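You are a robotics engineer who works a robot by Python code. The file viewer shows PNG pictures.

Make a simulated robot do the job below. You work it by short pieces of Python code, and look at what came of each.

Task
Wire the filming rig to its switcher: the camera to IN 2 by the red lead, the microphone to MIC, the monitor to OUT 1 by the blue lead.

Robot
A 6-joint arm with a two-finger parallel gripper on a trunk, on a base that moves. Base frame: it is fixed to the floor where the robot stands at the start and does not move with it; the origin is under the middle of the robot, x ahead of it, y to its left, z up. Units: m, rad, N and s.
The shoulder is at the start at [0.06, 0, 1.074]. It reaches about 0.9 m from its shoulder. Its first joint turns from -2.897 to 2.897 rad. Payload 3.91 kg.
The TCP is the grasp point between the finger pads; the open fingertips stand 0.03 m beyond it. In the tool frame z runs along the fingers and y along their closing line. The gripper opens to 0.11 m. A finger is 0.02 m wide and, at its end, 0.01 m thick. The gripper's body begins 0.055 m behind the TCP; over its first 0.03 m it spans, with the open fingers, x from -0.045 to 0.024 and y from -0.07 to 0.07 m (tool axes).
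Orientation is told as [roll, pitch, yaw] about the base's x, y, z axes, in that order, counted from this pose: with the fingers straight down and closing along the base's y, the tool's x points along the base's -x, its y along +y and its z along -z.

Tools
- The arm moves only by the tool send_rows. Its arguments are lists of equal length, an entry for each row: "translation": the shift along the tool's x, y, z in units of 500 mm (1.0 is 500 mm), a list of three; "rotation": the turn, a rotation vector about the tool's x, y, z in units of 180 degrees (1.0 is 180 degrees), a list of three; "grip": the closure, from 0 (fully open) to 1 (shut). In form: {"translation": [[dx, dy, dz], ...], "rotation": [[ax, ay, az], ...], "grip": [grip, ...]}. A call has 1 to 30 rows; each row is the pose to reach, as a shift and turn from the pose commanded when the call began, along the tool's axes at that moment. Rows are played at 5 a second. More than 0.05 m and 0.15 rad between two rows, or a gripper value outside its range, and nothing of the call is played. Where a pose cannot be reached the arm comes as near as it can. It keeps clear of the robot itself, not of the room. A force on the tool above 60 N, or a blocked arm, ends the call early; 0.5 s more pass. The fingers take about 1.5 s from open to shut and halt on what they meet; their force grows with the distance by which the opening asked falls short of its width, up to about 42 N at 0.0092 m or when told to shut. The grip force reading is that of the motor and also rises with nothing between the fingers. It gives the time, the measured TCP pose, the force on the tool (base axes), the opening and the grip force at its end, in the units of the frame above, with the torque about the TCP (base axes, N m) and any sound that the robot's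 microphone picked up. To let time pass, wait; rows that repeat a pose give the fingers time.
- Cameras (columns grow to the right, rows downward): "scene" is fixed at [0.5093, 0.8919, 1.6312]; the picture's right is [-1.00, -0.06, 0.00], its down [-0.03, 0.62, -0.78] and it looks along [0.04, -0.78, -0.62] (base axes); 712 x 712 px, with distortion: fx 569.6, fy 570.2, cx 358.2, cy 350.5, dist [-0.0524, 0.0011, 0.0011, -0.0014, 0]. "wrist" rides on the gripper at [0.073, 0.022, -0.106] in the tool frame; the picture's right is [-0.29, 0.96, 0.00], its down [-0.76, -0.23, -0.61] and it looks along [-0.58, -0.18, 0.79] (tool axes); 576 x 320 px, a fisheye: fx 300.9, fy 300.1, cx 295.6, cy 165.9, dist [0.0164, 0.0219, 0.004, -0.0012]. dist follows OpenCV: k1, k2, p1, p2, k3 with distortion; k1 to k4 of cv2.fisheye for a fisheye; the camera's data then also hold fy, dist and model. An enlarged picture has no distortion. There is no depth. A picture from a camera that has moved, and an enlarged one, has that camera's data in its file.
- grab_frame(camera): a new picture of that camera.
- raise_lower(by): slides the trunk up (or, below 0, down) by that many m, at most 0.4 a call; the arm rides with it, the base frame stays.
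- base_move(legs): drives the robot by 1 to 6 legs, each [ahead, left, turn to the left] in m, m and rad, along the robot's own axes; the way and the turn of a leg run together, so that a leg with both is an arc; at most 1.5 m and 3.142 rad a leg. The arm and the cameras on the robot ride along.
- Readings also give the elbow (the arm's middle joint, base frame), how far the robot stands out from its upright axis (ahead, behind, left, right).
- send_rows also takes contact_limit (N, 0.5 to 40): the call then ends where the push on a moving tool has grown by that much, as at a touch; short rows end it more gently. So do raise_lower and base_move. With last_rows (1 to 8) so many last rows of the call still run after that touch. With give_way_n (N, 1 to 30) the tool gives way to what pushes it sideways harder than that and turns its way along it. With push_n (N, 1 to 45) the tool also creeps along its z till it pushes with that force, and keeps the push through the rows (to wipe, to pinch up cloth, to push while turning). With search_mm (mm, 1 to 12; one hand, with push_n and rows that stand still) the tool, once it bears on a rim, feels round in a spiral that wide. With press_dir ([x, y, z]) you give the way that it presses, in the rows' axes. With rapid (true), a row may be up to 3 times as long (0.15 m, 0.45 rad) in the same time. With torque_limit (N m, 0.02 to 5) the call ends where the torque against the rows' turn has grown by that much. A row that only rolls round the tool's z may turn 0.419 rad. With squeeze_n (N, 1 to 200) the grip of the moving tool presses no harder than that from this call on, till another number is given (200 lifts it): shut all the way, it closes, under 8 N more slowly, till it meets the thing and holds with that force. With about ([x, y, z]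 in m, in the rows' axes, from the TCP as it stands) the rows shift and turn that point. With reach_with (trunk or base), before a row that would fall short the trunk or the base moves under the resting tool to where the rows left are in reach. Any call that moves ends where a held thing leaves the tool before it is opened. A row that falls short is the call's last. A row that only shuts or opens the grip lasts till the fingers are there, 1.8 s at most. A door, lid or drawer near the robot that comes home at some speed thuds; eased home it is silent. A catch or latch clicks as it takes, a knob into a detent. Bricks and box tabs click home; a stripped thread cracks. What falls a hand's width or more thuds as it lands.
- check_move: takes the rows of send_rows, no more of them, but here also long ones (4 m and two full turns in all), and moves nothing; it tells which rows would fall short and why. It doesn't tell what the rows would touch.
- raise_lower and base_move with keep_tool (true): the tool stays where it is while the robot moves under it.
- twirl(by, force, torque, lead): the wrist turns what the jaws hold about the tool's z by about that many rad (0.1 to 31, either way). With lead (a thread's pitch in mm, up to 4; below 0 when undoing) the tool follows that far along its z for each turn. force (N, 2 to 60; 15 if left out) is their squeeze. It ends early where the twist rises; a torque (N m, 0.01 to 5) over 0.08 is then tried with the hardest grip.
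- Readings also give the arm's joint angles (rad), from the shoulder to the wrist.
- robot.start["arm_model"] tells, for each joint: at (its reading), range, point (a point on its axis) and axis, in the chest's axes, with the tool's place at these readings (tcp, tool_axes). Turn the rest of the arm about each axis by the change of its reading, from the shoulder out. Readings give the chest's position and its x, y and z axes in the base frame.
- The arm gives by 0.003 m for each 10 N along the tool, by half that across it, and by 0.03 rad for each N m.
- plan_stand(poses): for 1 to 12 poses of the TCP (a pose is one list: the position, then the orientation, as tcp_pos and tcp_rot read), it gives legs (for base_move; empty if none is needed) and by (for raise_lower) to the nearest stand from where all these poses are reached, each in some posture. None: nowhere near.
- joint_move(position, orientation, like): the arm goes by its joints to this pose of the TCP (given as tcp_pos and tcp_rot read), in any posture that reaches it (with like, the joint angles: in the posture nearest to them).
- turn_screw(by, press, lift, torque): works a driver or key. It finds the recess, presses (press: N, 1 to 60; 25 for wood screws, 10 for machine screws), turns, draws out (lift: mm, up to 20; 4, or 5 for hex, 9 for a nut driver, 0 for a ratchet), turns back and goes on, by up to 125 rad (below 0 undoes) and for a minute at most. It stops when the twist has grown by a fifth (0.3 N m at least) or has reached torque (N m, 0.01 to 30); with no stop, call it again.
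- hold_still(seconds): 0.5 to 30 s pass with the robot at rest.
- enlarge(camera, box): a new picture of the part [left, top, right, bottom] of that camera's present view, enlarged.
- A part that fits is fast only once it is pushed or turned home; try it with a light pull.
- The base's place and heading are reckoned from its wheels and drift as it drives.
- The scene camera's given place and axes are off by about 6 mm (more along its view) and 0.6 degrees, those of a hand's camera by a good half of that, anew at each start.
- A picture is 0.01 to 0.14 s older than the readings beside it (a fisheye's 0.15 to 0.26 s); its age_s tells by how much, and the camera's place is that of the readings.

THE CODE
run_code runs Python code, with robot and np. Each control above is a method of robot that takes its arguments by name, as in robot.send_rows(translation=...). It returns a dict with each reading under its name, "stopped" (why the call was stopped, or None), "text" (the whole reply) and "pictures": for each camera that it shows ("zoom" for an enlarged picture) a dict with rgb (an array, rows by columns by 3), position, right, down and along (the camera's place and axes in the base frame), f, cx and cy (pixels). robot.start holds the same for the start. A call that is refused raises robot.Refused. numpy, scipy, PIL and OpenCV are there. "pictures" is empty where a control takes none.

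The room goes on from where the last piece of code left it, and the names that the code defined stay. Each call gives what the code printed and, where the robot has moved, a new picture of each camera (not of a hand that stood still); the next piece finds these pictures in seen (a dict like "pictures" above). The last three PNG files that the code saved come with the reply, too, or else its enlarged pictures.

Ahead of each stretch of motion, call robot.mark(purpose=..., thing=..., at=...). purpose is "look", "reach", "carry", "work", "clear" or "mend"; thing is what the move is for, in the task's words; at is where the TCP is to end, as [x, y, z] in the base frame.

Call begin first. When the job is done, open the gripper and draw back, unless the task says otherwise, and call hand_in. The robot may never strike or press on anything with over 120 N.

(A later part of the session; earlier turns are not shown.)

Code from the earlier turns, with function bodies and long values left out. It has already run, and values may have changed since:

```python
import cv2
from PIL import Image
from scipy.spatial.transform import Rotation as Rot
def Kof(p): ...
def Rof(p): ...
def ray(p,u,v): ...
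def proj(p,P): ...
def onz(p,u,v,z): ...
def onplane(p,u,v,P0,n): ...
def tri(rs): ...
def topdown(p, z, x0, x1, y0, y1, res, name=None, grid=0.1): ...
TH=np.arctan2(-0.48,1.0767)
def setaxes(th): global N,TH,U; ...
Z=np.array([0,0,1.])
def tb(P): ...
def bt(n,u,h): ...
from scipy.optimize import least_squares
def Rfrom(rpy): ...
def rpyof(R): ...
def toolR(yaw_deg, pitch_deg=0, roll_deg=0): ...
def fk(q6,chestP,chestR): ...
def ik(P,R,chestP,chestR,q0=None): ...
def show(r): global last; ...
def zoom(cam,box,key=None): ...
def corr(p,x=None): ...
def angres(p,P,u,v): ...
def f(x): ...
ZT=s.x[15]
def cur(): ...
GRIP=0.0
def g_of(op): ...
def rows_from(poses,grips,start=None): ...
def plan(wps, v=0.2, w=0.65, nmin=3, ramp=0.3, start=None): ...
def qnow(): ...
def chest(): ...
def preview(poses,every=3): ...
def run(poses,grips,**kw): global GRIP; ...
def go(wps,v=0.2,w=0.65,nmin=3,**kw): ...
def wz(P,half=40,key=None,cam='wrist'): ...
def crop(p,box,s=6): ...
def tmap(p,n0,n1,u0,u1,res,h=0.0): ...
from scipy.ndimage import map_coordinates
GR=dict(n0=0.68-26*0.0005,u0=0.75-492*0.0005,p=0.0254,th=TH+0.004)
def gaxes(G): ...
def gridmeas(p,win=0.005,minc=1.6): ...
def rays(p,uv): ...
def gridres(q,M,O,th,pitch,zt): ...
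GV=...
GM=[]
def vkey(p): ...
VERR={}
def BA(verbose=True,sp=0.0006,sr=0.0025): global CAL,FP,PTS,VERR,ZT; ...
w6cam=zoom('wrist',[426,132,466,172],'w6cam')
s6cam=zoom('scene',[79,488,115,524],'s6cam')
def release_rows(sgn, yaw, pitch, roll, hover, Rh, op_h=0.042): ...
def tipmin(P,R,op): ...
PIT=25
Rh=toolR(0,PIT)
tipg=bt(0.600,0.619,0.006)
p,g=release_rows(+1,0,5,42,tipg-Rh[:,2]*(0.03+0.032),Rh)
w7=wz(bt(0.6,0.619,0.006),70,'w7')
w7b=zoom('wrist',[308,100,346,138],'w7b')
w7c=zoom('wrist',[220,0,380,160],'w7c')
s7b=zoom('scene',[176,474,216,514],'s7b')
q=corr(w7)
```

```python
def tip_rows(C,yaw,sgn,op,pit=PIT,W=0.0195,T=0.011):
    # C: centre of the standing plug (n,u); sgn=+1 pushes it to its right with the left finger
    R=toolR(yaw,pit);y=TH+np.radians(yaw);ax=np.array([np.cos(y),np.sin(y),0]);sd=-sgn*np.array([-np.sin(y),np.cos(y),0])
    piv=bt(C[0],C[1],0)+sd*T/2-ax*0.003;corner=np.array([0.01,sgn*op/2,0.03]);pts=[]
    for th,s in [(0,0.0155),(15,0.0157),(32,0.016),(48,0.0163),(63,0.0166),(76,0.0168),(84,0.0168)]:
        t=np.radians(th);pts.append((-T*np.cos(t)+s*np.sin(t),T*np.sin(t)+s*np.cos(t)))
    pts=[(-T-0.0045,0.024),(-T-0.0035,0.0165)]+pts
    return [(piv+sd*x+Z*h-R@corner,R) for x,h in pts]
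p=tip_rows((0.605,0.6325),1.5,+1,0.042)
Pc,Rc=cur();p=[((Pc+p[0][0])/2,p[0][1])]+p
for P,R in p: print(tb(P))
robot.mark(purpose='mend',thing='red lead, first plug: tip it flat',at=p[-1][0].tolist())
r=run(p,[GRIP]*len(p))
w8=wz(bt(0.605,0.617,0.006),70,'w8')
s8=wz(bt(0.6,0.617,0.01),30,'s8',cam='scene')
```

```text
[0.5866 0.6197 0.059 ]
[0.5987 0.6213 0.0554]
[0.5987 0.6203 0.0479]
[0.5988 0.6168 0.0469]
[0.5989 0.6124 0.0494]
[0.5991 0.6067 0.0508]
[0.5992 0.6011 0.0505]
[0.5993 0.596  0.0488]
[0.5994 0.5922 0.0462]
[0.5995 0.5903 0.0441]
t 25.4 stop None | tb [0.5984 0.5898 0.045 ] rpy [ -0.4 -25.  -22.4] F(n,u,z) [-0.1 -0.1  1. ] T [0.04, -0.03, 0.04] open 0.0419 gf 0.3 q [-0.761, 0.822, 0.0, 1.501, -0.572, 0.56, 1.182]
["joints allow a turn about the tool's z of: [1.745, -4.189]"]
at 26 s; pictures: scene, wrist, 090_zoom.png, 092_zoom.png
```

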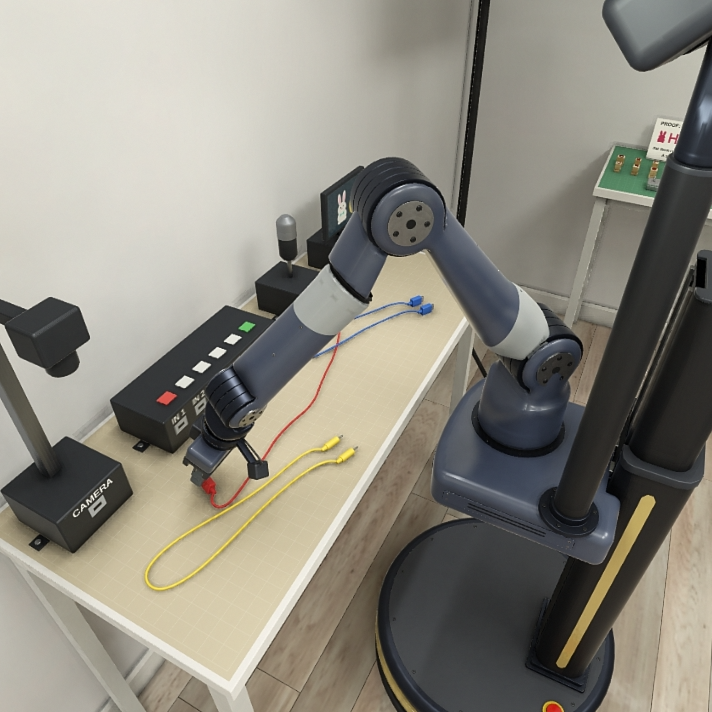

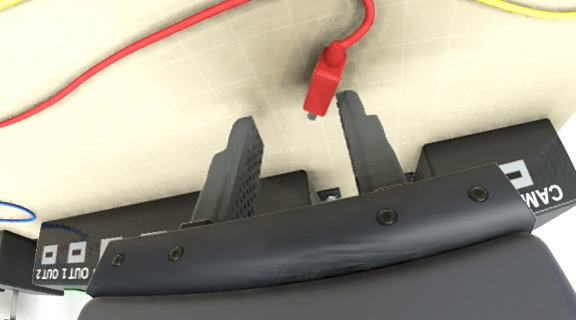

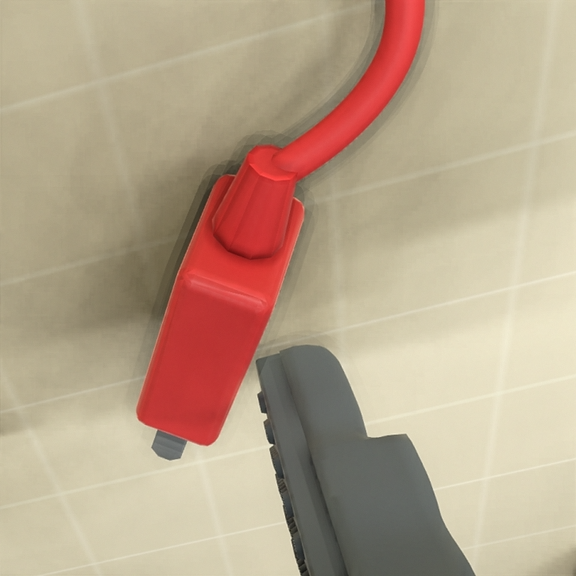

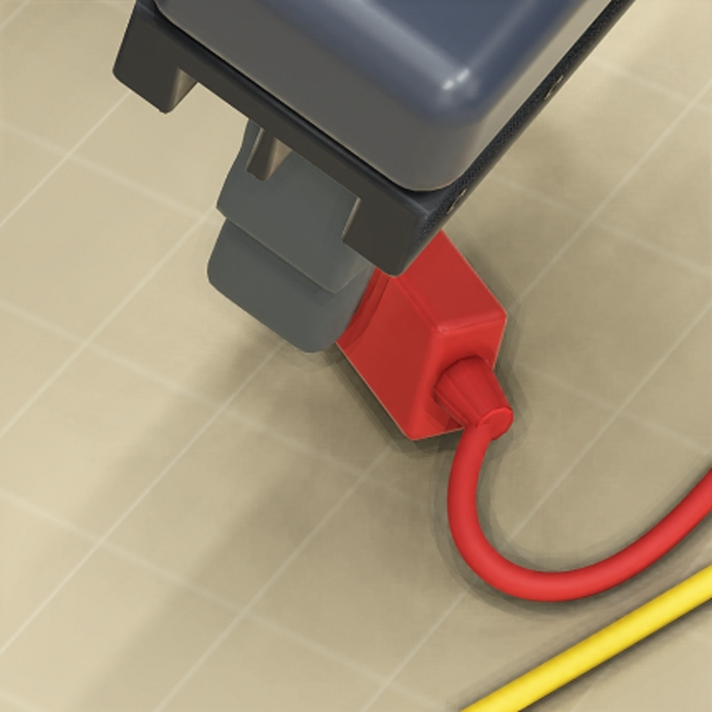

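```python
q=corr(w8)
f_=onz(q,175,433,ZT+0.0193);r_=onz(q,224,297,ZT+0.0193);print(tb(f_),tb(r_))
d=tb(f_)-tb(r_);yw=np.degrees(np.arctan2(d[1],d[0]));C=tb((f_+r_)/2);print(yw,C,np.linalg.norm(d))
for nm,(u,v,h) in dict(bl=(219,177,0.001),br=(304,201,0.001),fl=(137,420,0.0185),fr=(212,442,0.0185)).items(): print(nm,tb(onz(q,u,v,ZT+h)))
wa=zoom('wrist',[20,200,140,320],'w8sw');wb=zoom('wrist',[470,130,570,230],'w8cam');wm8=zoom('wrist',[60,0,260,200]);GV.append(wm8);GM.append(gridmeas(wm8));print(len(GM[-1]))
```

```text
[0.6085 0.6012 0.0193] [0.5852 0.6113 0.0193]
-23.432772665509205 [0.5968 0.6063 0.0193] 0.025418446840422163
bl [0.5837 0.6139 0.001 ]
br [0.591  0.6241 0.001 ]
fl [0.6048 0.5967 0.0185]
fr [0.6135 0.6059 0.0185]
62
at 26 s; pictures: 094_zoom.png, 095_zoom.png, 096_zoom.png
```

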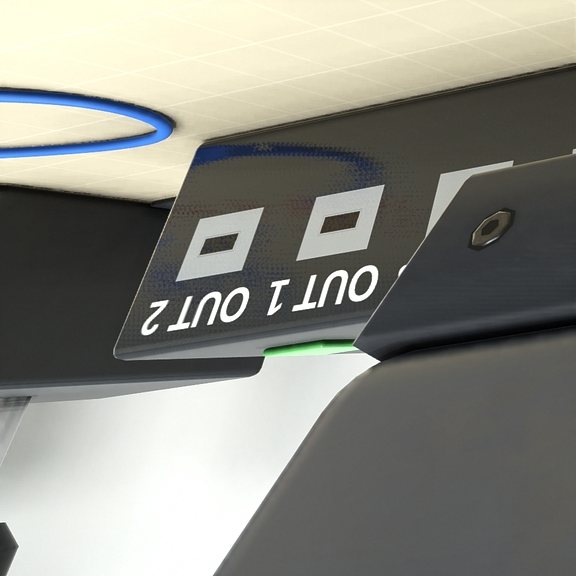

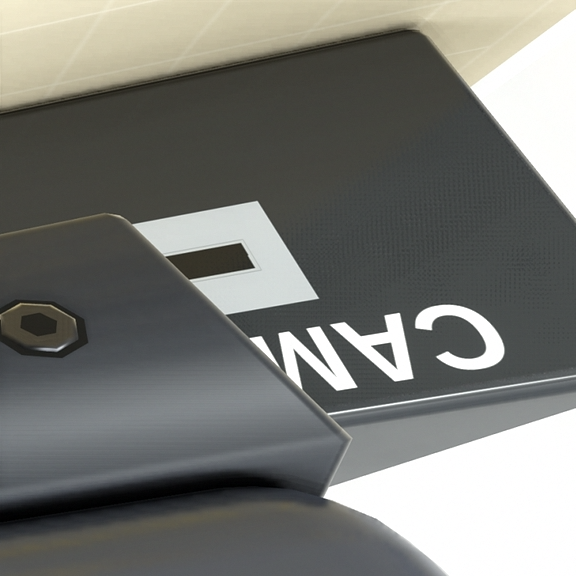

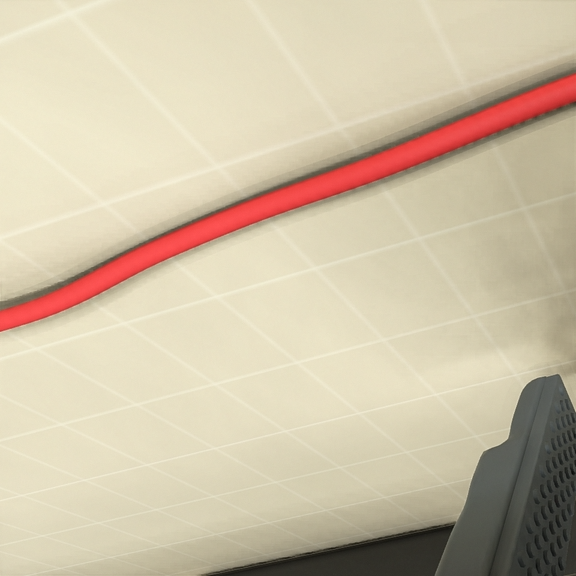

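```python
Rg=toolR(-20,0);tip=bt(0.600,0.613,0.0135)
r=go([(tip-Rg[:,2]*0.03,Rg,g_of(0.032))],v=0.06,w=0.5)
w9=wz(bt(0.60,0.613,0.012),60,'w9')
```

```text
t 28.0 stop None | tb [0.6014 0.613  0.0437] rpy [  0.3  -0.1 -44.2] F(n,u,z) [-0.7  0.5 -0.1] T [0.0, -0.02, 0.02] open 0.0331 gf 0.0 q [-0.682, 0.955, 0.0, 1.155, 0.002, 1.026, 1.03]
["joints allow a turn about the tool's z of: [1.92, -4.014]"]
at 28 s; pictures: scene, wrist, 099_zoom.png
```

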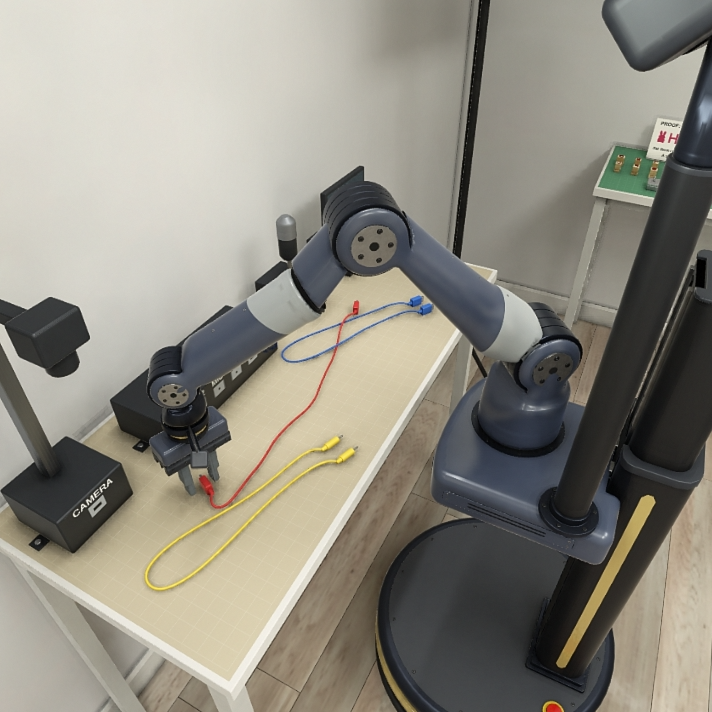

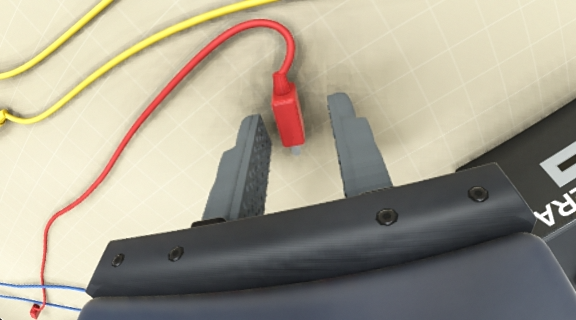

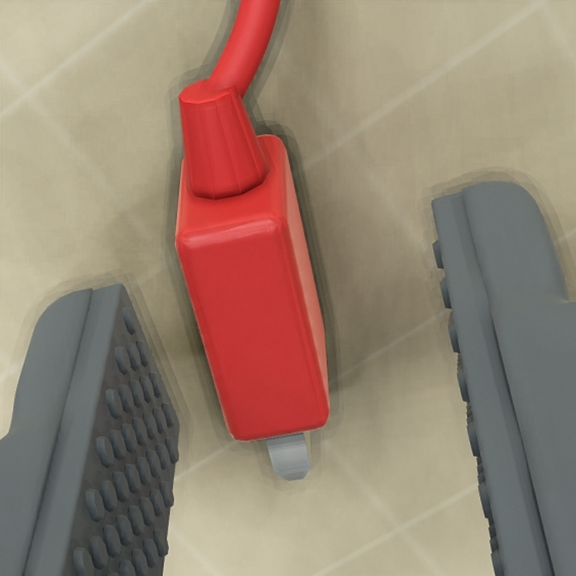

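```python
q=corr(w9)
f_=onz(q,281,433,ZT+0.0193);r_=onz(q,231,233,ZT+0.0193)
d=tb(f_)-tb(r_);yw=np.degrees(np.arctan2(d[1],d[0]));C=tb((f_+r_)/2);print(yw,C,np.linalg.norm(d))
E=0.013
def lean_rows(C,yw,yw2,sgn,phi=50,e=E,shift=(0,0),n=9):
    out=[];pv=np.array([0,-sgn*0.0055,0.03+e])
    R=toolR(yw,0);piv=bt(C[0],C[1],e+0.03)+R@pv
    for k in range(1,n+1):
        s=k/n;s=0.5*s+0.5*(1-np.cos(np.pi*s))/2
        R=toolR(yw+(yw2-yw)*s,0,sgn*phi*s)
        out.append((piv+Z*0.002*np.sin(np.pi*s)+(shift[0]*N+shift[1]*U)*s-R@pv,R))
    return out
Rg=toolR(yw,0);P=bt(C[0],C[1],E+0.03)
robot.mark(purpose='mend',thing='red lead, first plug: lay it flat',at=P.tolist())
r=run([(P,Rg),(P,Rg),(P,Rg)],[GRIP,GRIP,1.0],squeeze_n=18)
assert 0.008<r['opening']<0.013
p=lean_rows(C,yw,-5,+1,shift=(-0.002,0.004),n=10)
print(robot.check_move(**rows_from(p,np.ones(len(p))))['text'])
r=run(p,np.ones(len(p)))
Pc,Rc=cur()
w10=wz(Pc+Rc[:,2]*0.03,70,'w10')
s10=wz(Pc+Rc[:,2]*0.03,35,'s10',cam='scene')
```

```text
-24.602078986983145 [0.5985 0.6098 0.0193] 0.02557876920227813
t 30.2 stop None | tb [0.5984 0.6095 0.0437] rpy [ -0.3   0.  -48.6] F(n,u,z) [ 1.4 -1.4  2.4] T [-0.09, -0.04, -0.04] open 0.0113 gf 18.5 q [-0.681, 0.951, 0.0, 1.166, -0.002, 1.028, 1.112]
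['mean force: [-0.03, -0.09, 0.25]', "joints allow a turn about the tool's z of: [1.92, -4.014]"]
every row is in reach
t 32.6 stop None | tb [0.5913 0.5793 0.0315] rpy [ 50.4   0.  -29.2] F(n,u,z) [ 1.1 -0.4  2.1] T [0.04, -0.04, 0.0] open 0.0113 gf 18.2 q [-0.374, 0.92, 0.0, 1.621, 1.461, 0.768, -0.757]
["joints allow a turn about the tool's z of: [3.665, -2.269]"]
at 33 s; pictures: scene, wrist, 105_zoom.png, 107_zoom.png
```

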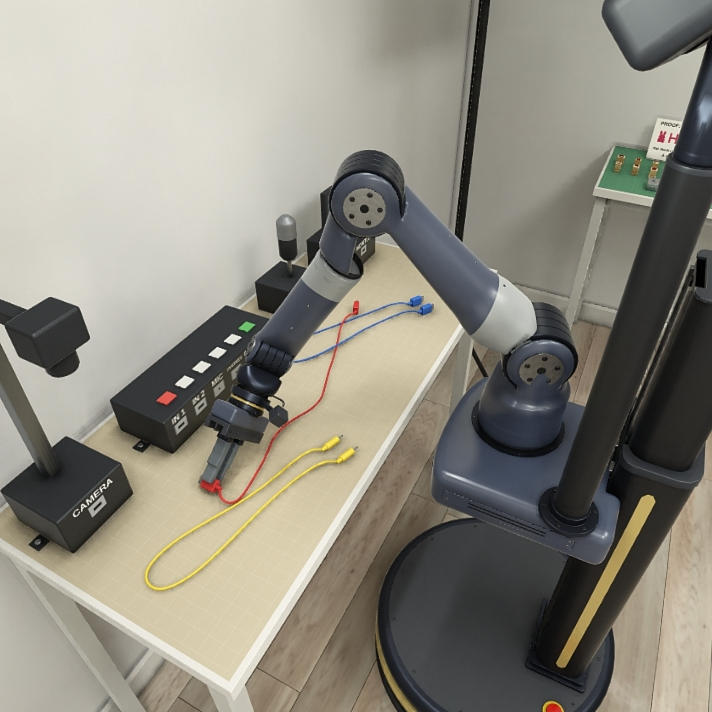

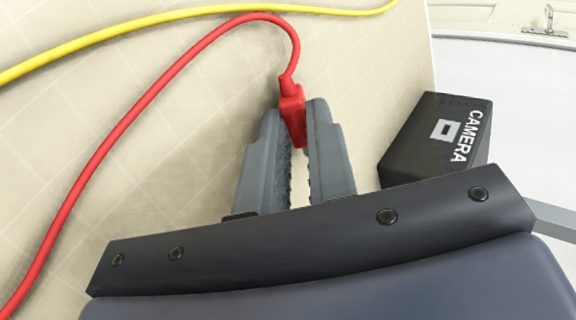

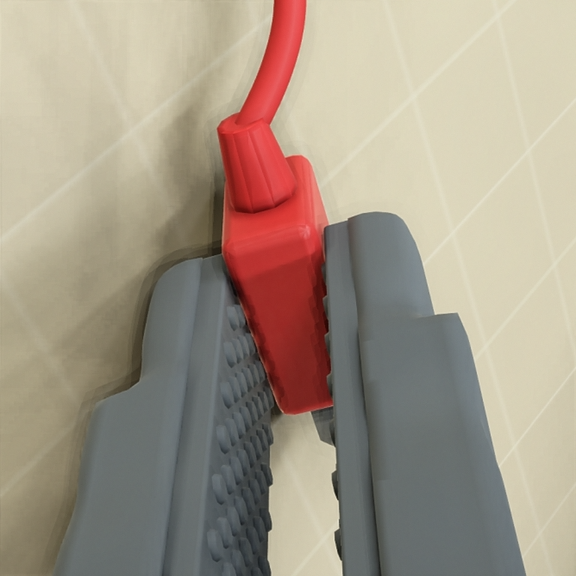

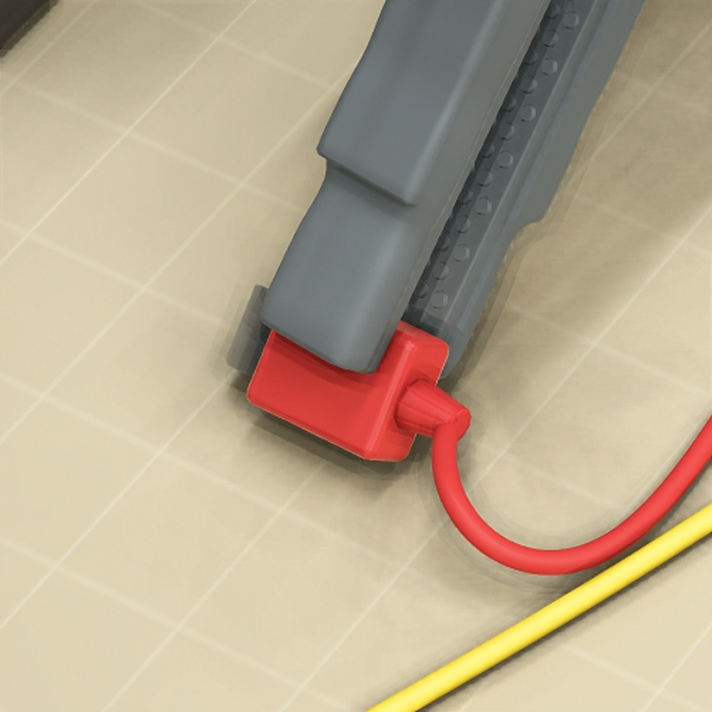

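```python
w10c=zoom('wrist',[130,0,330,200],'w10c');s10c=zoom('scene',[195,430,285,520],'s10c')
def cmask(p,col):
    im=p['rgb'].astype(float);r,g,b=im[...,0],im[...,1],im[...,2]
    if col=='red': return (r>1.9*g)&(r>1.9*b)&(r>70)
    if col=='blue': return (b>1.7*r)&(b>90)
    if col=='yellow': return (r>2.0*b)&(g>1.7*b)&(r>120)&(g>0.7*r)
from scipy.ndimage import distance_transform_edt as edt, maximum_filter
def ridge(p,col,step=1):
    D=edt(cmask(p,col));k=(D>=maximum_filter(D,5)-0.3)&(D>2);v,u=np.nonzero(k);return np.c_[u,v][::step].astype(float)
def trace(pa,pb,col,step=25):
    qa,qb=corr(pa),corr(pb);Db=edt(cmask(pb,col));out=[]
    for u,v in ridge(pa,col,step):
        o,d=ray(qa,u,v);ts=np.linspace(0.05,0.4,1400);PP=o+ts[:,None]*d;ok=(PP[:,2]>ZT-0.003)&(PP[:,2]<ZT+0.06);PP=PP[ok]
        if not len(PP): continue
        uv=proj(qb,PP);val=map_coordinates(Db,[uv[:,1],uv[:,0]],order=1,cval=0)
        if val.max()>2: out.append((u,v,*tb(PP[np.argmax(val)])))
    return np.array(out)
T=trace(w10c,s10c,'red',20);print(T[np.argsort(T[:,0])])
```

```text
[[ 20.     383.       0.5431   0.5326   0.005 ]
 [ 26.     376.       0.5426   0.5337   0.0056]
 [ 37.     366.       0.5424   0.5356   0.0056]
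 [ 51.     353.       0.5421   0.5382   0.0052]
 [ 77.     328.       0.5414   0.5431   0.005 ]
 [ 91.     314.       0.5408   0.5458   0.0055]
 [106.     299.       0.5402   0.5487   0.0057]
 [119.     287.       0.54     0.5514   0.0053]
 [128.     278.       0.5395   0.5531   0.0058]
 [154.     253.       0.5388   0.5586   0.0054]
 [162.     245.       0.5385   0.5605   0.0052]
 [173.     234.       0.5381   0.5629   0.005 ]
 [185.     223.       0.5378   0.5656   0.005 ]
 [200.     209.       0.5374   0.5691   0.0046]
 [211.     200.       0.5372   0.5716   0.0043]
 [219.     192.       0.5369   0.5735   0.0043]
 [227.     185.       0.5368   0.5756   0.0039]
 [269.     151.       0.5361   0.586    0.003 ]
 [330.     111.       0.536    0.601    0.0027]
 [377.      98.       0.5382   0.6113   0.0036]
 [393.      99.       0.5397   0.6141   0.0043]
 [412.     102.       0.5416   0.6172   0.0055]
 [448.     120.       0.5471   0.6215   0.0086]
 [457.     127.       0.5487   0.622    0.0097]
 [466.     261.       0.5692   0.6083   0.0136]
 [466.     136.       0.5507   0.6225   0.0108]
 [472.     144.       0.5523   0.6224   0.0117]
 [474.     321.       0.5844   0.6095   0.0076]
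 [475.     336.       0.5881   0.6089   0.0067]
 [482.     163.       0.5559   0.6218   0.0132]
 [485.     174.       0.5577   0.6209   0.0138]
 [486.     393.       0.6038   0.6079   0.0037]]
at 33 s; pictures: 109_zoom.png, 110_zoom.png
```

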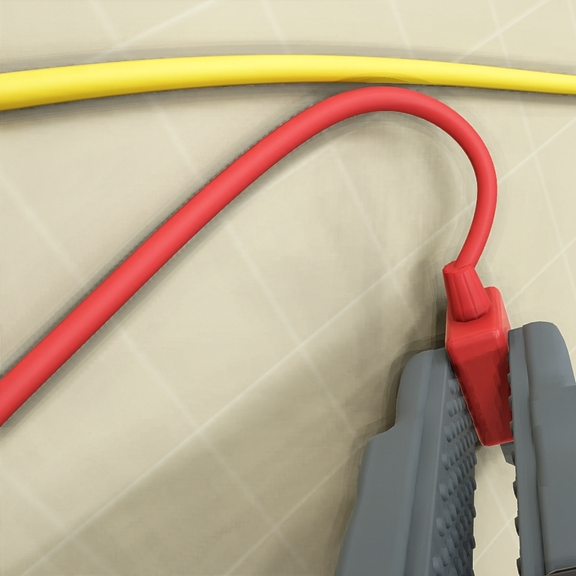

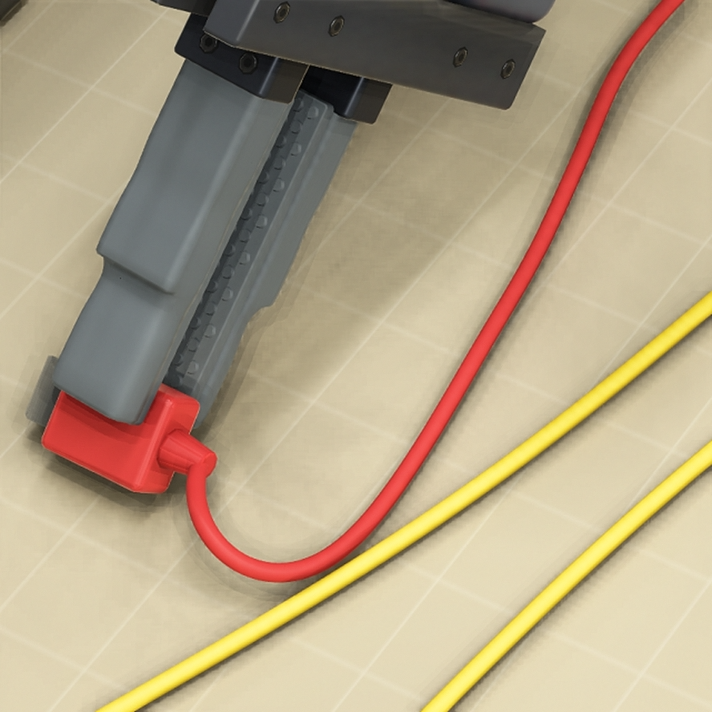

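```python
def press_rows(yaw,sgn,e=E,T=0.0113):
    Pc,Rc=cur();piv=Pc+Rc@np.array([0,-sgn*T/2,0.03+e]);piv[2]=ZT
    y=TH+np.radians(yaw);sd=-sgn*np.array([-np.sin(y),np.cos(y),0]);ps=[];gs=[]
    for s,th,op,ro in [(13,50,15,46),(13.5,51,15,42),(14.5,53,20,35),(15,56,25,29),(15,61,30,23),(15,67,35,18),(15,74,40,13),(15,81,44,9),(15,86,44,6)]:
        t=np.radians(th);s/=1e3;op/=1e3;R=toolR(yaw,0,sgn*ro)
        Pf=piv+sd*(-T*np.cos(t)+s*np.sin(t))+Z*(T*np.sin(t)+s*np.cos(t))
        ps.append((Pf-R@np.array([0,sgn*op/2,0.03]),R));gs.append(g_of(op))
    return ps,gs,piv
p,g,piv=press_rows(-5,+1);print(tb(piv))
r=run(p,g)
w11=wz(piv-U*0.01+Z*0.006,70,'w11')
s11=wz(piv-U*0.01+Z*0.006,30,'s11',cam='scene')
```

```text
[0.5939 0.6087 0.    ]
t 34.8 stop None | tb [0.5905 0.5703 0.0385] rpy [  6.   -0.2 -29. ] F(n,u,z) [0.2 0.3 0.3] T [0.06, 0.0, 0.0] open 0.0447 gf 0.0 q [-0.6, 0.862, 0.0, 1.365, 0.106, 0.846, 0.616]
["joints allow a turn about the tool's z of: [2.269, -3.491]"]
at 35 s; pictures: scene, wrist, 113_zoom.png, 115_zoom.png
```

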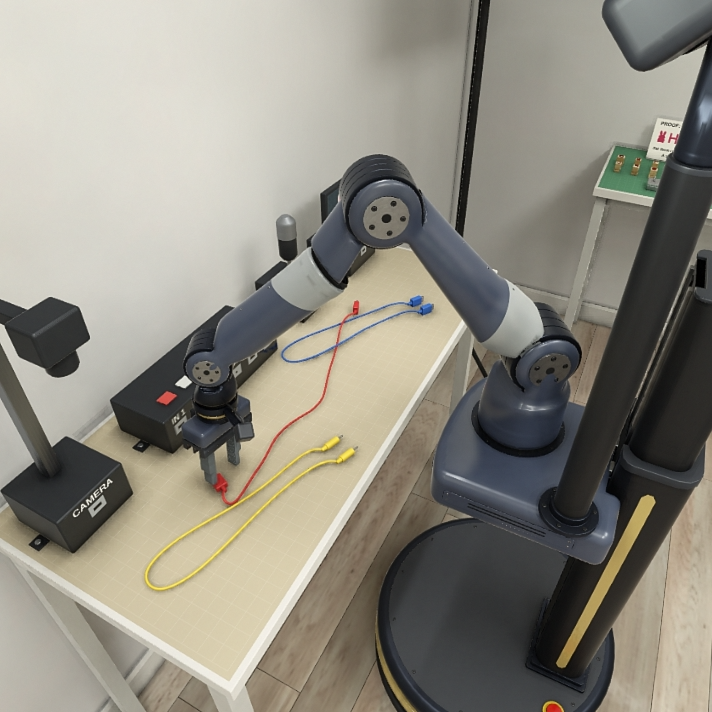

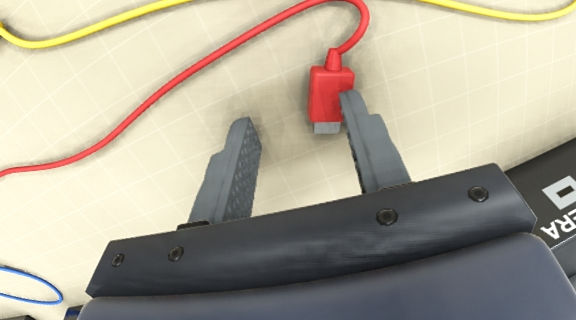

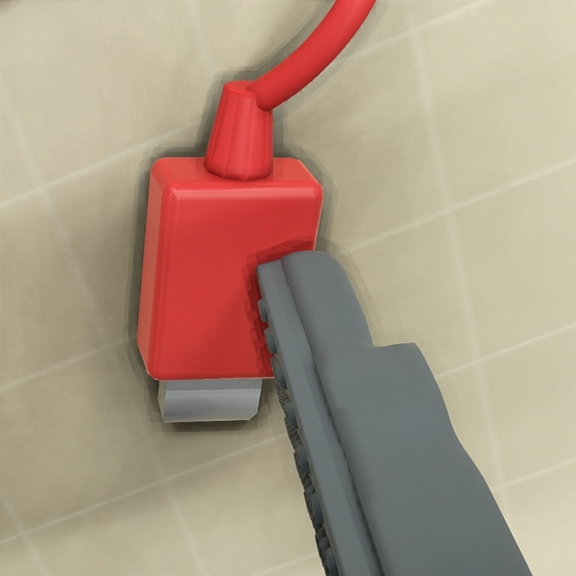

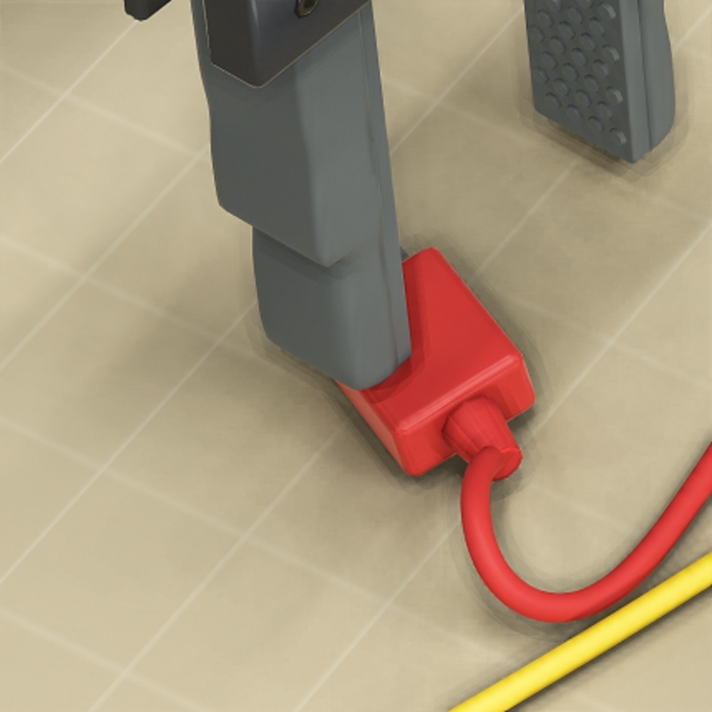

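```python
from scipy.spatial import ConvexHull
from scipy.optimize import minimize
def boxpts(L,W,T,r):
    d=np.array([[np.cos(a)*np.cos(b),np.sin(a)*np.cos(b),np.sin(b)] for a in np.linspace(0,np.pi/2,4) for b in np.linspace(0,np.pi/2,4)])
    o=np.array([L/2-r,W/2-r,T/2-r])+r*d
    return np.concatenate([o*np.array([i,j,k]) for i in(1,-1) for j in(1,-1) for k in(1,-1)])
def plugR(yaw,pit,roll): return Rot.from_euler('xyz',[roll,pit,TH+yaw]).as_matrix()
def hull_dist(uv,pts):
    H=ConvexHull(uv);return (pts@H.equations[:,:2].T+H.equations[:,2]).max(1)
def edgepts(p,col,segs,n=8):
    # refine hand-picked silhouette segments to the colour edge
    im=p['rgb'].astype(float)
    ch={'red':(im[...,0]-im[...,1])/(im[...,0]+im[...,1]+20),'blue':(im[...,2]-im[...,0])/(im[...,2]+im[...,0]+20),'yellow':(im[...,1]-im[...,2])/(im[...,1]+im[...,2]+20)}[col];out=[]
    for a,b in segs:
        a=np.array(a,float);b=np.array(b,float);d=(b-a)/np.linalg.norm(b-a);nn=np.array([-d[1],d[0]]);ts=np.arange(-8,8.01,0.25)
        for s in np.linspace(0.1,0.9,n):
            P=a+(b-a)*s+ts[:,None]*nn;v=map_coordinates(ch,[P[:,1],P[:,0]],order=1);g_=np.abs(np.gradient(v))**2;k=np.argmax(g_);w_=g_*(np.abs(ts-ts[k])<2)
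            out.append((P*w_[:,None]).sum(0)/w_.sum())
    return np.array(out)
def fitbox(views,x0,dims,free,prior=None):
    def f(y):
        x=np.array(list(x0)+list(dims),float);x[free]=y
        B=boxpts(*x[6:])@plugR(*x[3:6]).T+bt(*x[:3])
        r=[hull_dist(proj(corr(p),B),E_)*np.linalg.norm(B.mean(0)-p['position'])/p['f']*1e3*w_ for p,E_,w_ in views]
        if prior: r.append(prior(x))
        return np.concatenate(r)
    x=np.array(list(x0)+list(dims),float);s=least_squares(f,x[free],x_scale=np.array([1e-3]*3+[0.05]*3+[1e-3]*4)[free],diff_step=None,loss='soft_l1',f_scale=0.2);x[free]=s.x
    print('pos',x[:3],'yaw,pit,roll',np.degrees(x[3:6]).round(1),'dims',(x[6:]*1e3).round(1),'rms mm',np.sqrt(np.mean(s.fun**2)).round(3));return x
Ew=edgepts(w11,'red',[((149,170),(138,335)),((138,345),(146,370)),((152,379),(265,377)),((160,158),(200,158)),((276,158),(298,158)),((303,162),(320,184)),((323,195),(316,248))])
Es=edgepts(s11,'red',[((440,253),(518,350)),((524,360),(534,396)),((530,409),(510,422)),((455,456),(420,476)),((405,472),(342,388)),((404,260),(428,248))])
x=fitbox([(w11,Ew,1),(s11,Es,0.5)],[0.585,0.594,0.0056,-0.45,0,0],[0.028,0.0197,0.0113,0.0012],list(range(9)))
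x=fitbox([(w11,Ew,1)],x[:6],x[6:],list(range(6)))
x=fitbox([(s11,Es,1)],x[:6],x[6:],[0,1,3,4,5])
Pc,Rc=cur();print([tb(Pc+Rc@np.array([a,0.0447/2,0.03])) for a in(0.01,-0.01)])
```

```text
pos [0.5853 0.5946 0.006 ] yaw,pit,roll [-24.2   3.5  -3.1] dims [27.9 20.7 11.7  1.2] rms mm 0.063
pos [0.5853 0.5946 0.0061] yaw,pit,roll [-24.2   2.7  -3.1] dims [27.9 20.7 11.7  1.2] rms mm 0.069
pos [0.5852 0.5946 0.0061] yaw,pit,roll [-24.5   4.6  -3.9] dims [27.9 20.7 11.7  1.2] rms mm 0.056
[array([0.5828, 0.5964, 0.011 ]), array([0.6027, 0.5947, 0.0111])]
at 35 s; pictures: none, as the robot has not moved
```

```python
Pc,Rc=cur()
r=run([(Pc+Z*0.001*k,Rc) for k in (1,2,3)],[GRIP]*3)
w12=wz(bt(0.585,0.595,0.006),70,'w12')
s12=wz(bt(0.585,0.595,0.006),30,'s12',cam='scene')
```

```text
t 35.7 stop None | tb [0.5912 0.5707 0.041 ] rpy [  6.1  -0.1 -29.1] F(n,u,z) [-0.6  0.2 -0.2] T [0.0, -0.03, -0.05] open 0.0447 gf 0.0 q [-0.6, 0.859, 0.0, 1.363, 0.106, 0.852, 0.618]
["joints allow a turn about the tool's z of: [2.269, -3.491]"]
at 36 s; pictures: scene, wrist, 119_zoom.png, 121_zoom.png
```

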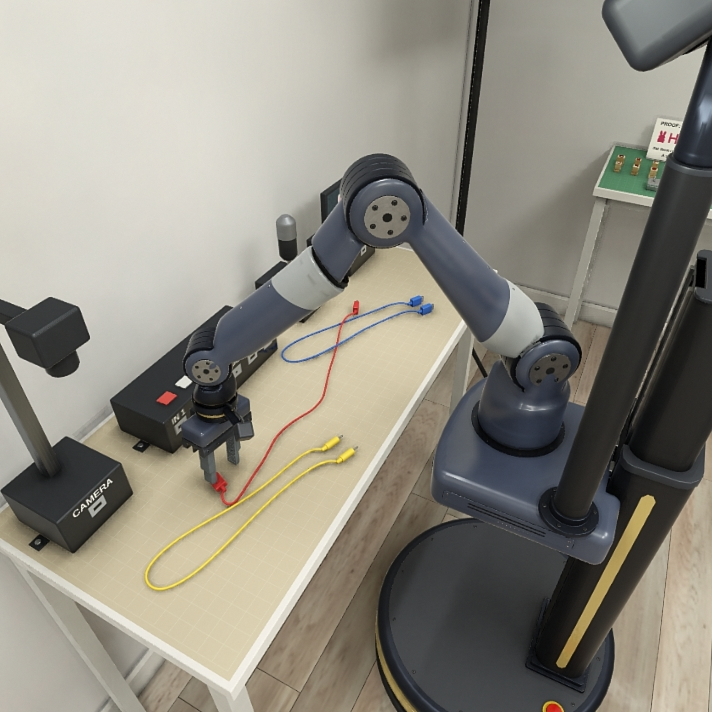

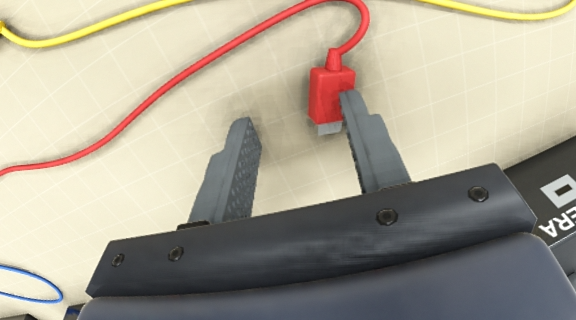

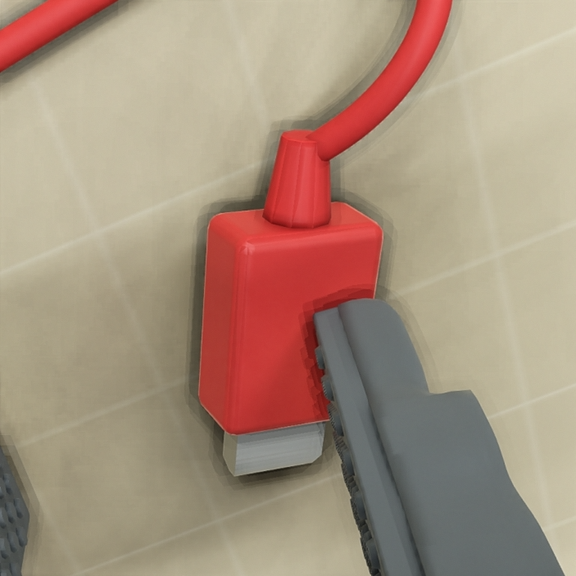

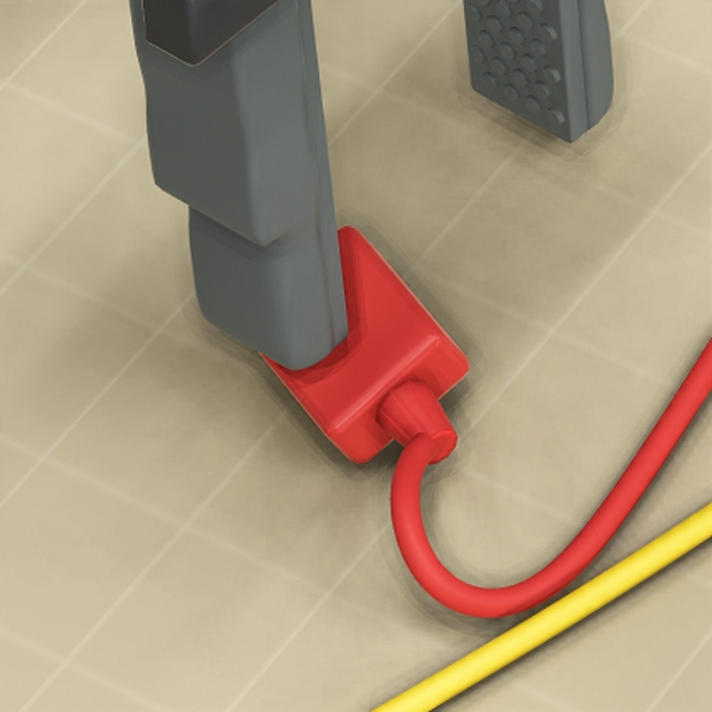

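```python
DIMS=[0.028,0.0206,0.0116,0.0012]
def chan(p,col):
    im=p['rgb'].astype(float)
    return {'red':(im[...,0]-im[...,1])/(im[...,0]+im[...,1]+20),'blue':(im[...,2]-im[...,0])/(im[...,2]+im[...,0]+20)+0.1,'yellow':(im[...,1]-im[...,2])/(im[...,1]+im[...,2]+20)}[col]
def autoedges(p,B,col,win):
    uv=proj(corr(p),B);H=ConvexHull(uv);V=uv[H.vertices];ch=chan(p,col);im=p['rgb'].astype(float);out=[]
    seg=np.linalg.norm(np.roll(V,-1,0)-V,axis=1);cs=np.r_[0,np.cumsum(seg)];Hh,Ww=ch.shape;cen=V.mean(0)
    for s in np.linspace(0,cs[-1],120,endpoint=False):
        i=np.searchsorted(cs,s,side='right')-1;a,b=V[i],V[(i+1)%len(V)];d=(b-a)/seg[i];P0=a+d*(s-cs[i]);nn=np.array([d[1],-d[0]])
        if nn@(P0-cen)<0: nn=-nn
        ts=np.arange(-win-6,win+6.01,0.5);P=P0+ts[:,None]*nn
        if P.min()<1 or P[:,0].max()>Ww-2 or P[:,1].max()>Hh-2: continue
        v=map_coordinates(ch,[P[:,1],P[:,0]],order=1);ks=np.nonzero((v[:-1]>0.26)&(v[1:]<=0.26))[0];ks=ks[(ks>8)&(ks<len(ts)-11)]
        if not len(ks): continue
        k=ks[np.argmin(np.abs(ts[ks]))];o=P[k+10].round().astype(int);c_=im[o[1],o[0]]
        if not (c_[0]>c_[2]*1.04 and c_[0]<c_[1]*1.35): continue   # outside must be the mat, not a finger
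        out.append(P[k]+(P[k+1]-P[k])*(v[k]-0.26)/(v[k]-v[k+1]))
    return np.array(out).reshape(-1,2)
import io,contextlib
def fitplug(pics,x0,col='red',free=(0,1,2,3,4,5),draw='fit.png',wins=(45,30,18,10,6),prior=None):
    x=np.array(list(x0[:6])+DIMS,float)
    for win in wins:
        B=boxpts(*x[6:])@plugR(*x[3:6]).T+bt(*x[:3])
        views=[(p,autoedges(p,B,col,win),1.0 if p['cam']=='wrist' else 0.5) for p in pics];views=[v for v in views if len(v[1])]
        buf=io.StringIO()
        with contextlib.redirect_stdout(buf): x=fitbox(views,x[:6],x[6:],list(free),prior)
    print(buf.getvalue().strip(),[len(v[1]) for v in views])
    B=boxpts(*x[6:])@plugR(*x[3:6]).T+bt(*x[:3]);print('lowest',(B[:,2].min()-ZT).round(4))
    if draw:
        ims=[]
        for p in pics:
            im=p['rgb'].copy();Cn=np.array([[i,j,k] for i in(1,-1) for j in(1,-1) for k in(1,-1)])*x[6:9]/2@plugR(*x[3:6]).T+bt(*x[:3]);uv=proj(corr(p),Cn)
            for i in range(8):
                for j in (1,2,4):
                    if i^j>i: cv2.line(im,tuple(uv[i].round().astype(int).tolist()),tuple(uv[i^j].round().astype(int).tolist()),(0,255,0),1,cv2.LINE_AA)
            ims.append(cv2.resize(im,(576,576)))
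        Image.fromarray(np.hstack(ims)).save(draw)
    return x
x12=fitplug([w12,s12],[0.585,0.596,0.008,np.radians(-22),0.05,-0.25])
```

```text
pos [0.5854 0.5961 0.0088] yaw,pit,roll [-22.1   3.  -14.2] dims [28.  20.6 11.6  1.2] rms mm 0.113 [71, 78]
lowest 0.0003
at 36 s; pictures: fit.png
```

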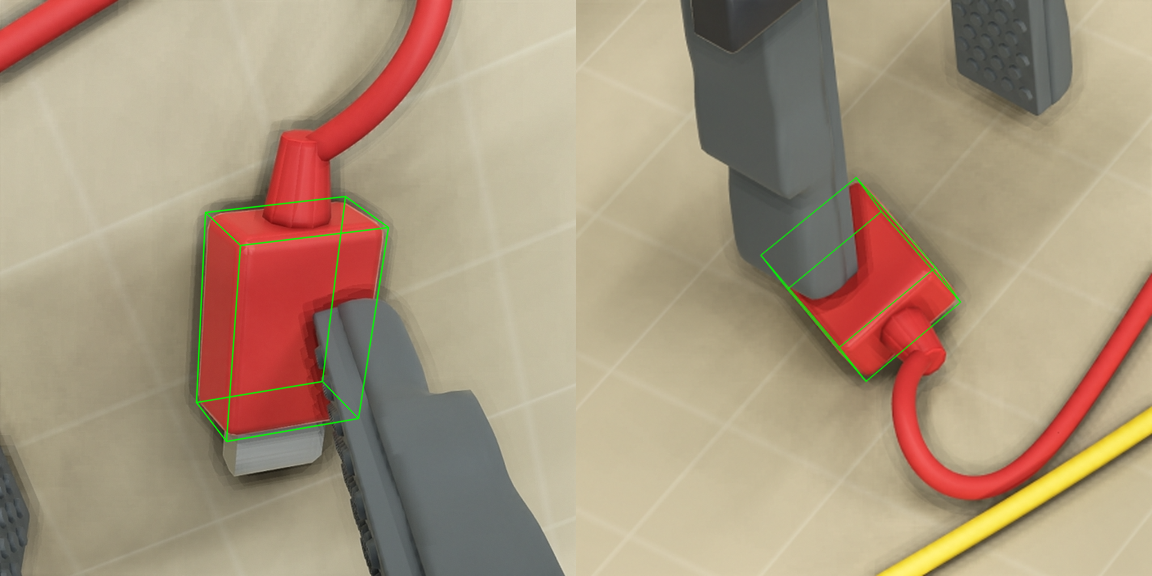

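```python
def pf(C,yaw):
    y=TH+np.radians(yaw);a=np.array([np.cos(y),np.sin(y),0]);l=np.array([-np.sin(y),np.cos(y),0]);O=bt(C[0],C[1],0)
    return lambda aa,ll,h:O+a*aa+l*ll+Z*h
def corner(side,op): return np.array([0.01,side*op/2,0.03])     # side +1: left finger
def pose_at(Pf,side,op,R): return (Pf-R@corner(side,op),R)
F=pf((0.5853,0.5946),-23)
Pc,Rc=cur();L0=Pc+Rc@corner(1,last['opening']);print(tb(L0))
p=[];g=[];n=8
for k in range(1,n+1):
    s=k/n;op=0.044-0.004*k;R=toolR(-5-18*s,20*s,6*(1-s))
    Lp=L0+(F(-0.007,-0.0045,0)-L0)*s;Lp[2]=ZT+0.0135-0.0023*min(1,2*s)
    p.append(pose_at(Lp,1,op,R));g.append(g_of(op))
g=[GRIP]+g;p=p+[p[-1]]
r=run(p,g)
w13=wz(F(0,0,0.006),70,'w13');s13=wz(F(0,0,0.006),30,'s13',cam='scene')
x13=fitplug([w13,s13],[0.585,0.594,0.007,np.radians(-23),0.05,-0.1])
Pc,Rc=cur();print(tb(Pc+Rc@corner(1,last['opening'])),tb(Pc+Rc@corner(-1,last['opening'])))
```

```text
[0.5835 0.5969 0.0136]
t 38.1 stop None | tb [0.5723 0.5885 0.0449] rpy [ -0.5 -20.1 -46.9] F(n,u,z) [1.  1.  0.1] T [0.01, -0.01, -0.01] open 0.0123 gf 0.0 q [-0.81, 0.843, 0.0, 1.435, -0.469, 0.799, 1.527]
["joints allow a turn about the tool's z of: [1.396, -4.538]"]
pos [0.582  0.594  0.0067] yaw,pit,roll [-27.9   4.7  -5.8] dims [28.  20.6 11.6  1.2] rms mm 0.19 [78, 80]
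lowest -0.001
[0.5755 0.5935 0.0133] [0.5707 0.5822 0.0134]
at 38 s; pictures: scene, wrist, fit.png
```

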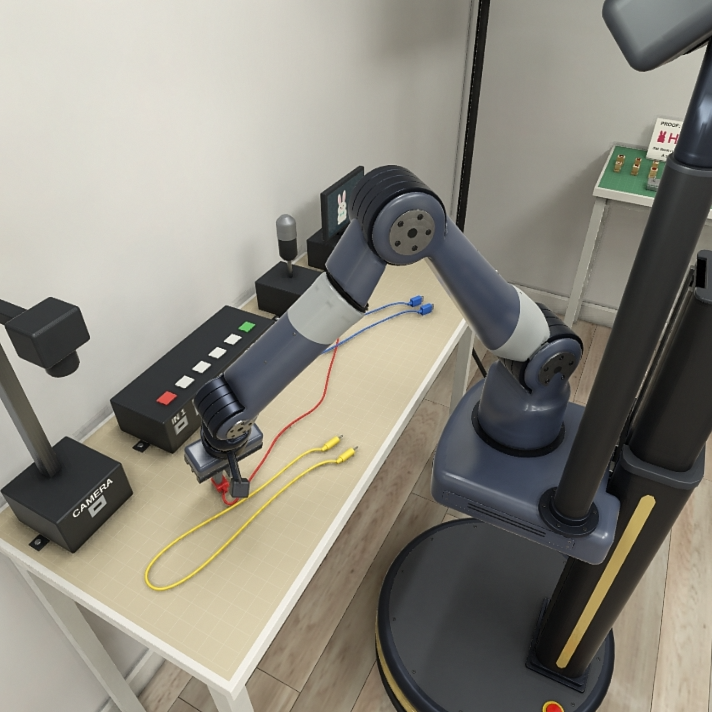

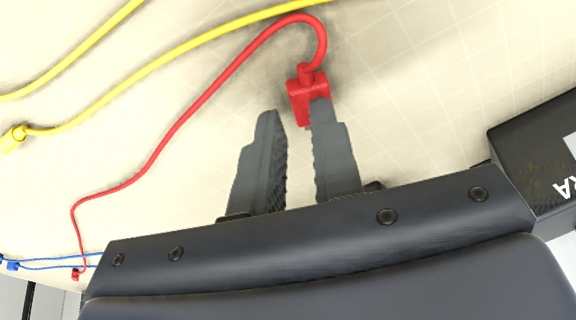

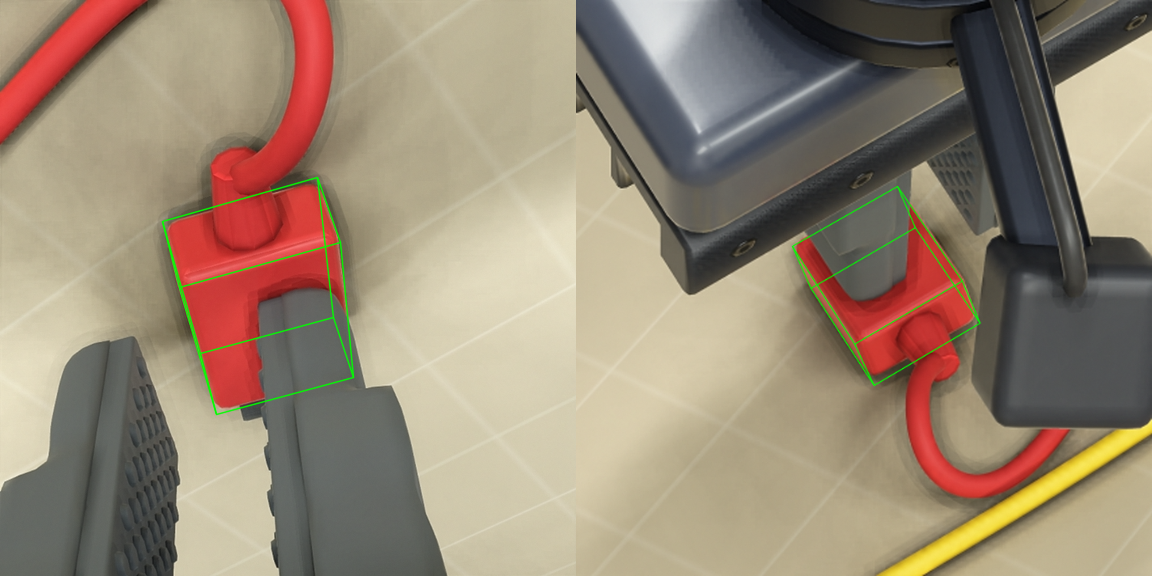

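```python
_corr0=corr
def corr(p,x=None):
    q=_corr0(p,x)
    if x is None and p['cam']=='wrist' and vkey(p) in VERR:
        e=VERR[vkey(p)];D=Rot.from_rotvec(e[3:]).as_matrix()
        q['position']=D@(q['position']-p['tcp_pos'])+p['tcp_pos']+e[:3];q['right'],q['down'],q['along']=(D@Rof(q)).T
    return q
def truepose():
    P,R=cur();e=VERR.get(tuple(np.round(P,4)),np.zeros(6));return P+e[:3],Rot.from_rotvec(e[3:]).as_matrix()@R
def locate(boxes=([0,0,220,220],[180,0,380,200],[340,0,560,220]),keep=True):
    ps=[zoom('wrist',b) for b in boxes];Ms=[gridmeas(p,win=0.004,minc=1.2) for p in ps];P=ps[0]['tcp_pos']
    def f(e):
        r=[e[:3]/0.001,e[3:]/0.003]
        for p,M in zip(ps,Ms):
            if len(M):
                q=_corr0(p);D=Rot.from_rotvec(e[3:]).as_matrix();q['position']=D@(q['position']-P)+P+e[:3];q['right'],q['down'],q['along']=(D@Rof(q)).T
                r.append(gridres(q,M,GR['O'],GR['th'],GR['p'],ZT)/0.0003)
        return np.concatenate(r)
    s=least_squares(f,np.zeros(6),loss='soft_l1',x_scale=0.001);e=s.x;sd=np.sqrt(np.diag(np.linalg.inv(s.jac.T@s.jac)))
    VERR[vkey(ps[0])]=e
    if keep:
        for p,M in zip(ps,Ms):
            if len(M)>4: GV.append(p);GM.append(M)
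    print('grid pts',[len(M) for M in Ms],'true-read (n,u,h) mm',np.round([e[:3]@N*1e3,e[:3]@U*1e3,e[2]*1e3],2),'rot mrad',np.round([e[3:]@N*1e3,e[3:]@U*1e3,e[5]*1e3],1),'sd',(sd*1e3).round(1),'med res',np.round(np.median(np.abs(s.fun[6:]))*0.3,3))
    return ps,Ms
ps,Ms=locate()
for p,M in zip(ps,Ms):
    e=gridres(corr(p),M,GR['O'],GR['th'],GR['p'],ZT)
    for k in(0,1): print(k,{int(i):(round(1e3*np.median(e[(M[:,0]==k)&(M[:,1]==i)]),2)) for i in np.unique(M[M[:,0]==k,1])})
x13=fitplug([w13,s13],x13);x13w=fitplug([w13],x13,draw=None);x13s=fitplug([s13],x13,free=(0,1,3,4,5),draw=None)
```

```text
grid pts [140, 12, 55] true-read (n,u,h) mm [ 0.19 -0.24  0.97] rot mrad [ 3.1 -1.7  2. ] sd [0.1 0.1 0.1 0.4 0.4 0.3] med res 0.18
0 {-9: np.float64(-0.16), -8: np.float64(0.01), -7: np.float64(0.22), -6: np.float64(-0.15), -5: np.float64(0.05), -4: np.float64(0.25), -3: np.float64(-0.12), -2: np.float64(0.07), -1: np.float64(-0.3)}
1 {-11: np.float64(0.24), -10: np.float64(0.32), -9: np.float64(0.52), -8: np.float64(-0.41), -7: np.float64(-0.22), -6: np.float64(-0.01), -5: np.float64(0.2), -4: np.float64(0.41), -3: np.float64(-0.54), -2: np.float64(-0.33), -1: np.float64(-0.11), 0: np.float64(0.06), 1: np.float64(0.24), 2: np.float64(0.45), 3: np.float64(-0.44)}
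0 {-4: np.float64(0.31), -3: np.float64(0.01), 0: np.float64(0.08)}
1 {-1: np.float64(-0.2), 0: np.float64(0.03), 1: np.float64(0.24), 4: np.float64(-0.24), 5: np.float64(0.02)}
0 {-4: np.float64(0.26), -3: np.float64(-0.07), -2: np.float64(0.12), -1: np.float64(-0.23), 0: np.float64(-0.03), 1: np.float64(0.18), 2: np.float64(-0.22)}
1 {4: np.float64(-0.2), 5: np.float64(0.01), 6: np.float64(0.21), 7: np.float64(0.41), 8: np.float64(-0.47), 9: np.float64(-0.26)}
pos [0.5822 0.594  0.0076] yaw,pit,roll [-27.6   4.7  -5.5] dims [28.  20.6 11.6  1.2] rms mm 0.103 [78, 79]
lowest -0.0001
pos [0.5829 0.5937 0.0069] yaw,pit,roll [-27.1   3.7  -4.7] dims [28.  20.6 11.6  1.2] rms mm 0.068 [77]
lowest -0.0005
pos [0.582  0.5939 0.0076] yaw,pit,roll [-27.6   5.   -4.3] dims [28.  20.6 11.6  1.2] rms mm 0.041 [78]
lowest 0.0
at 38 s; pictures: fit.png
```

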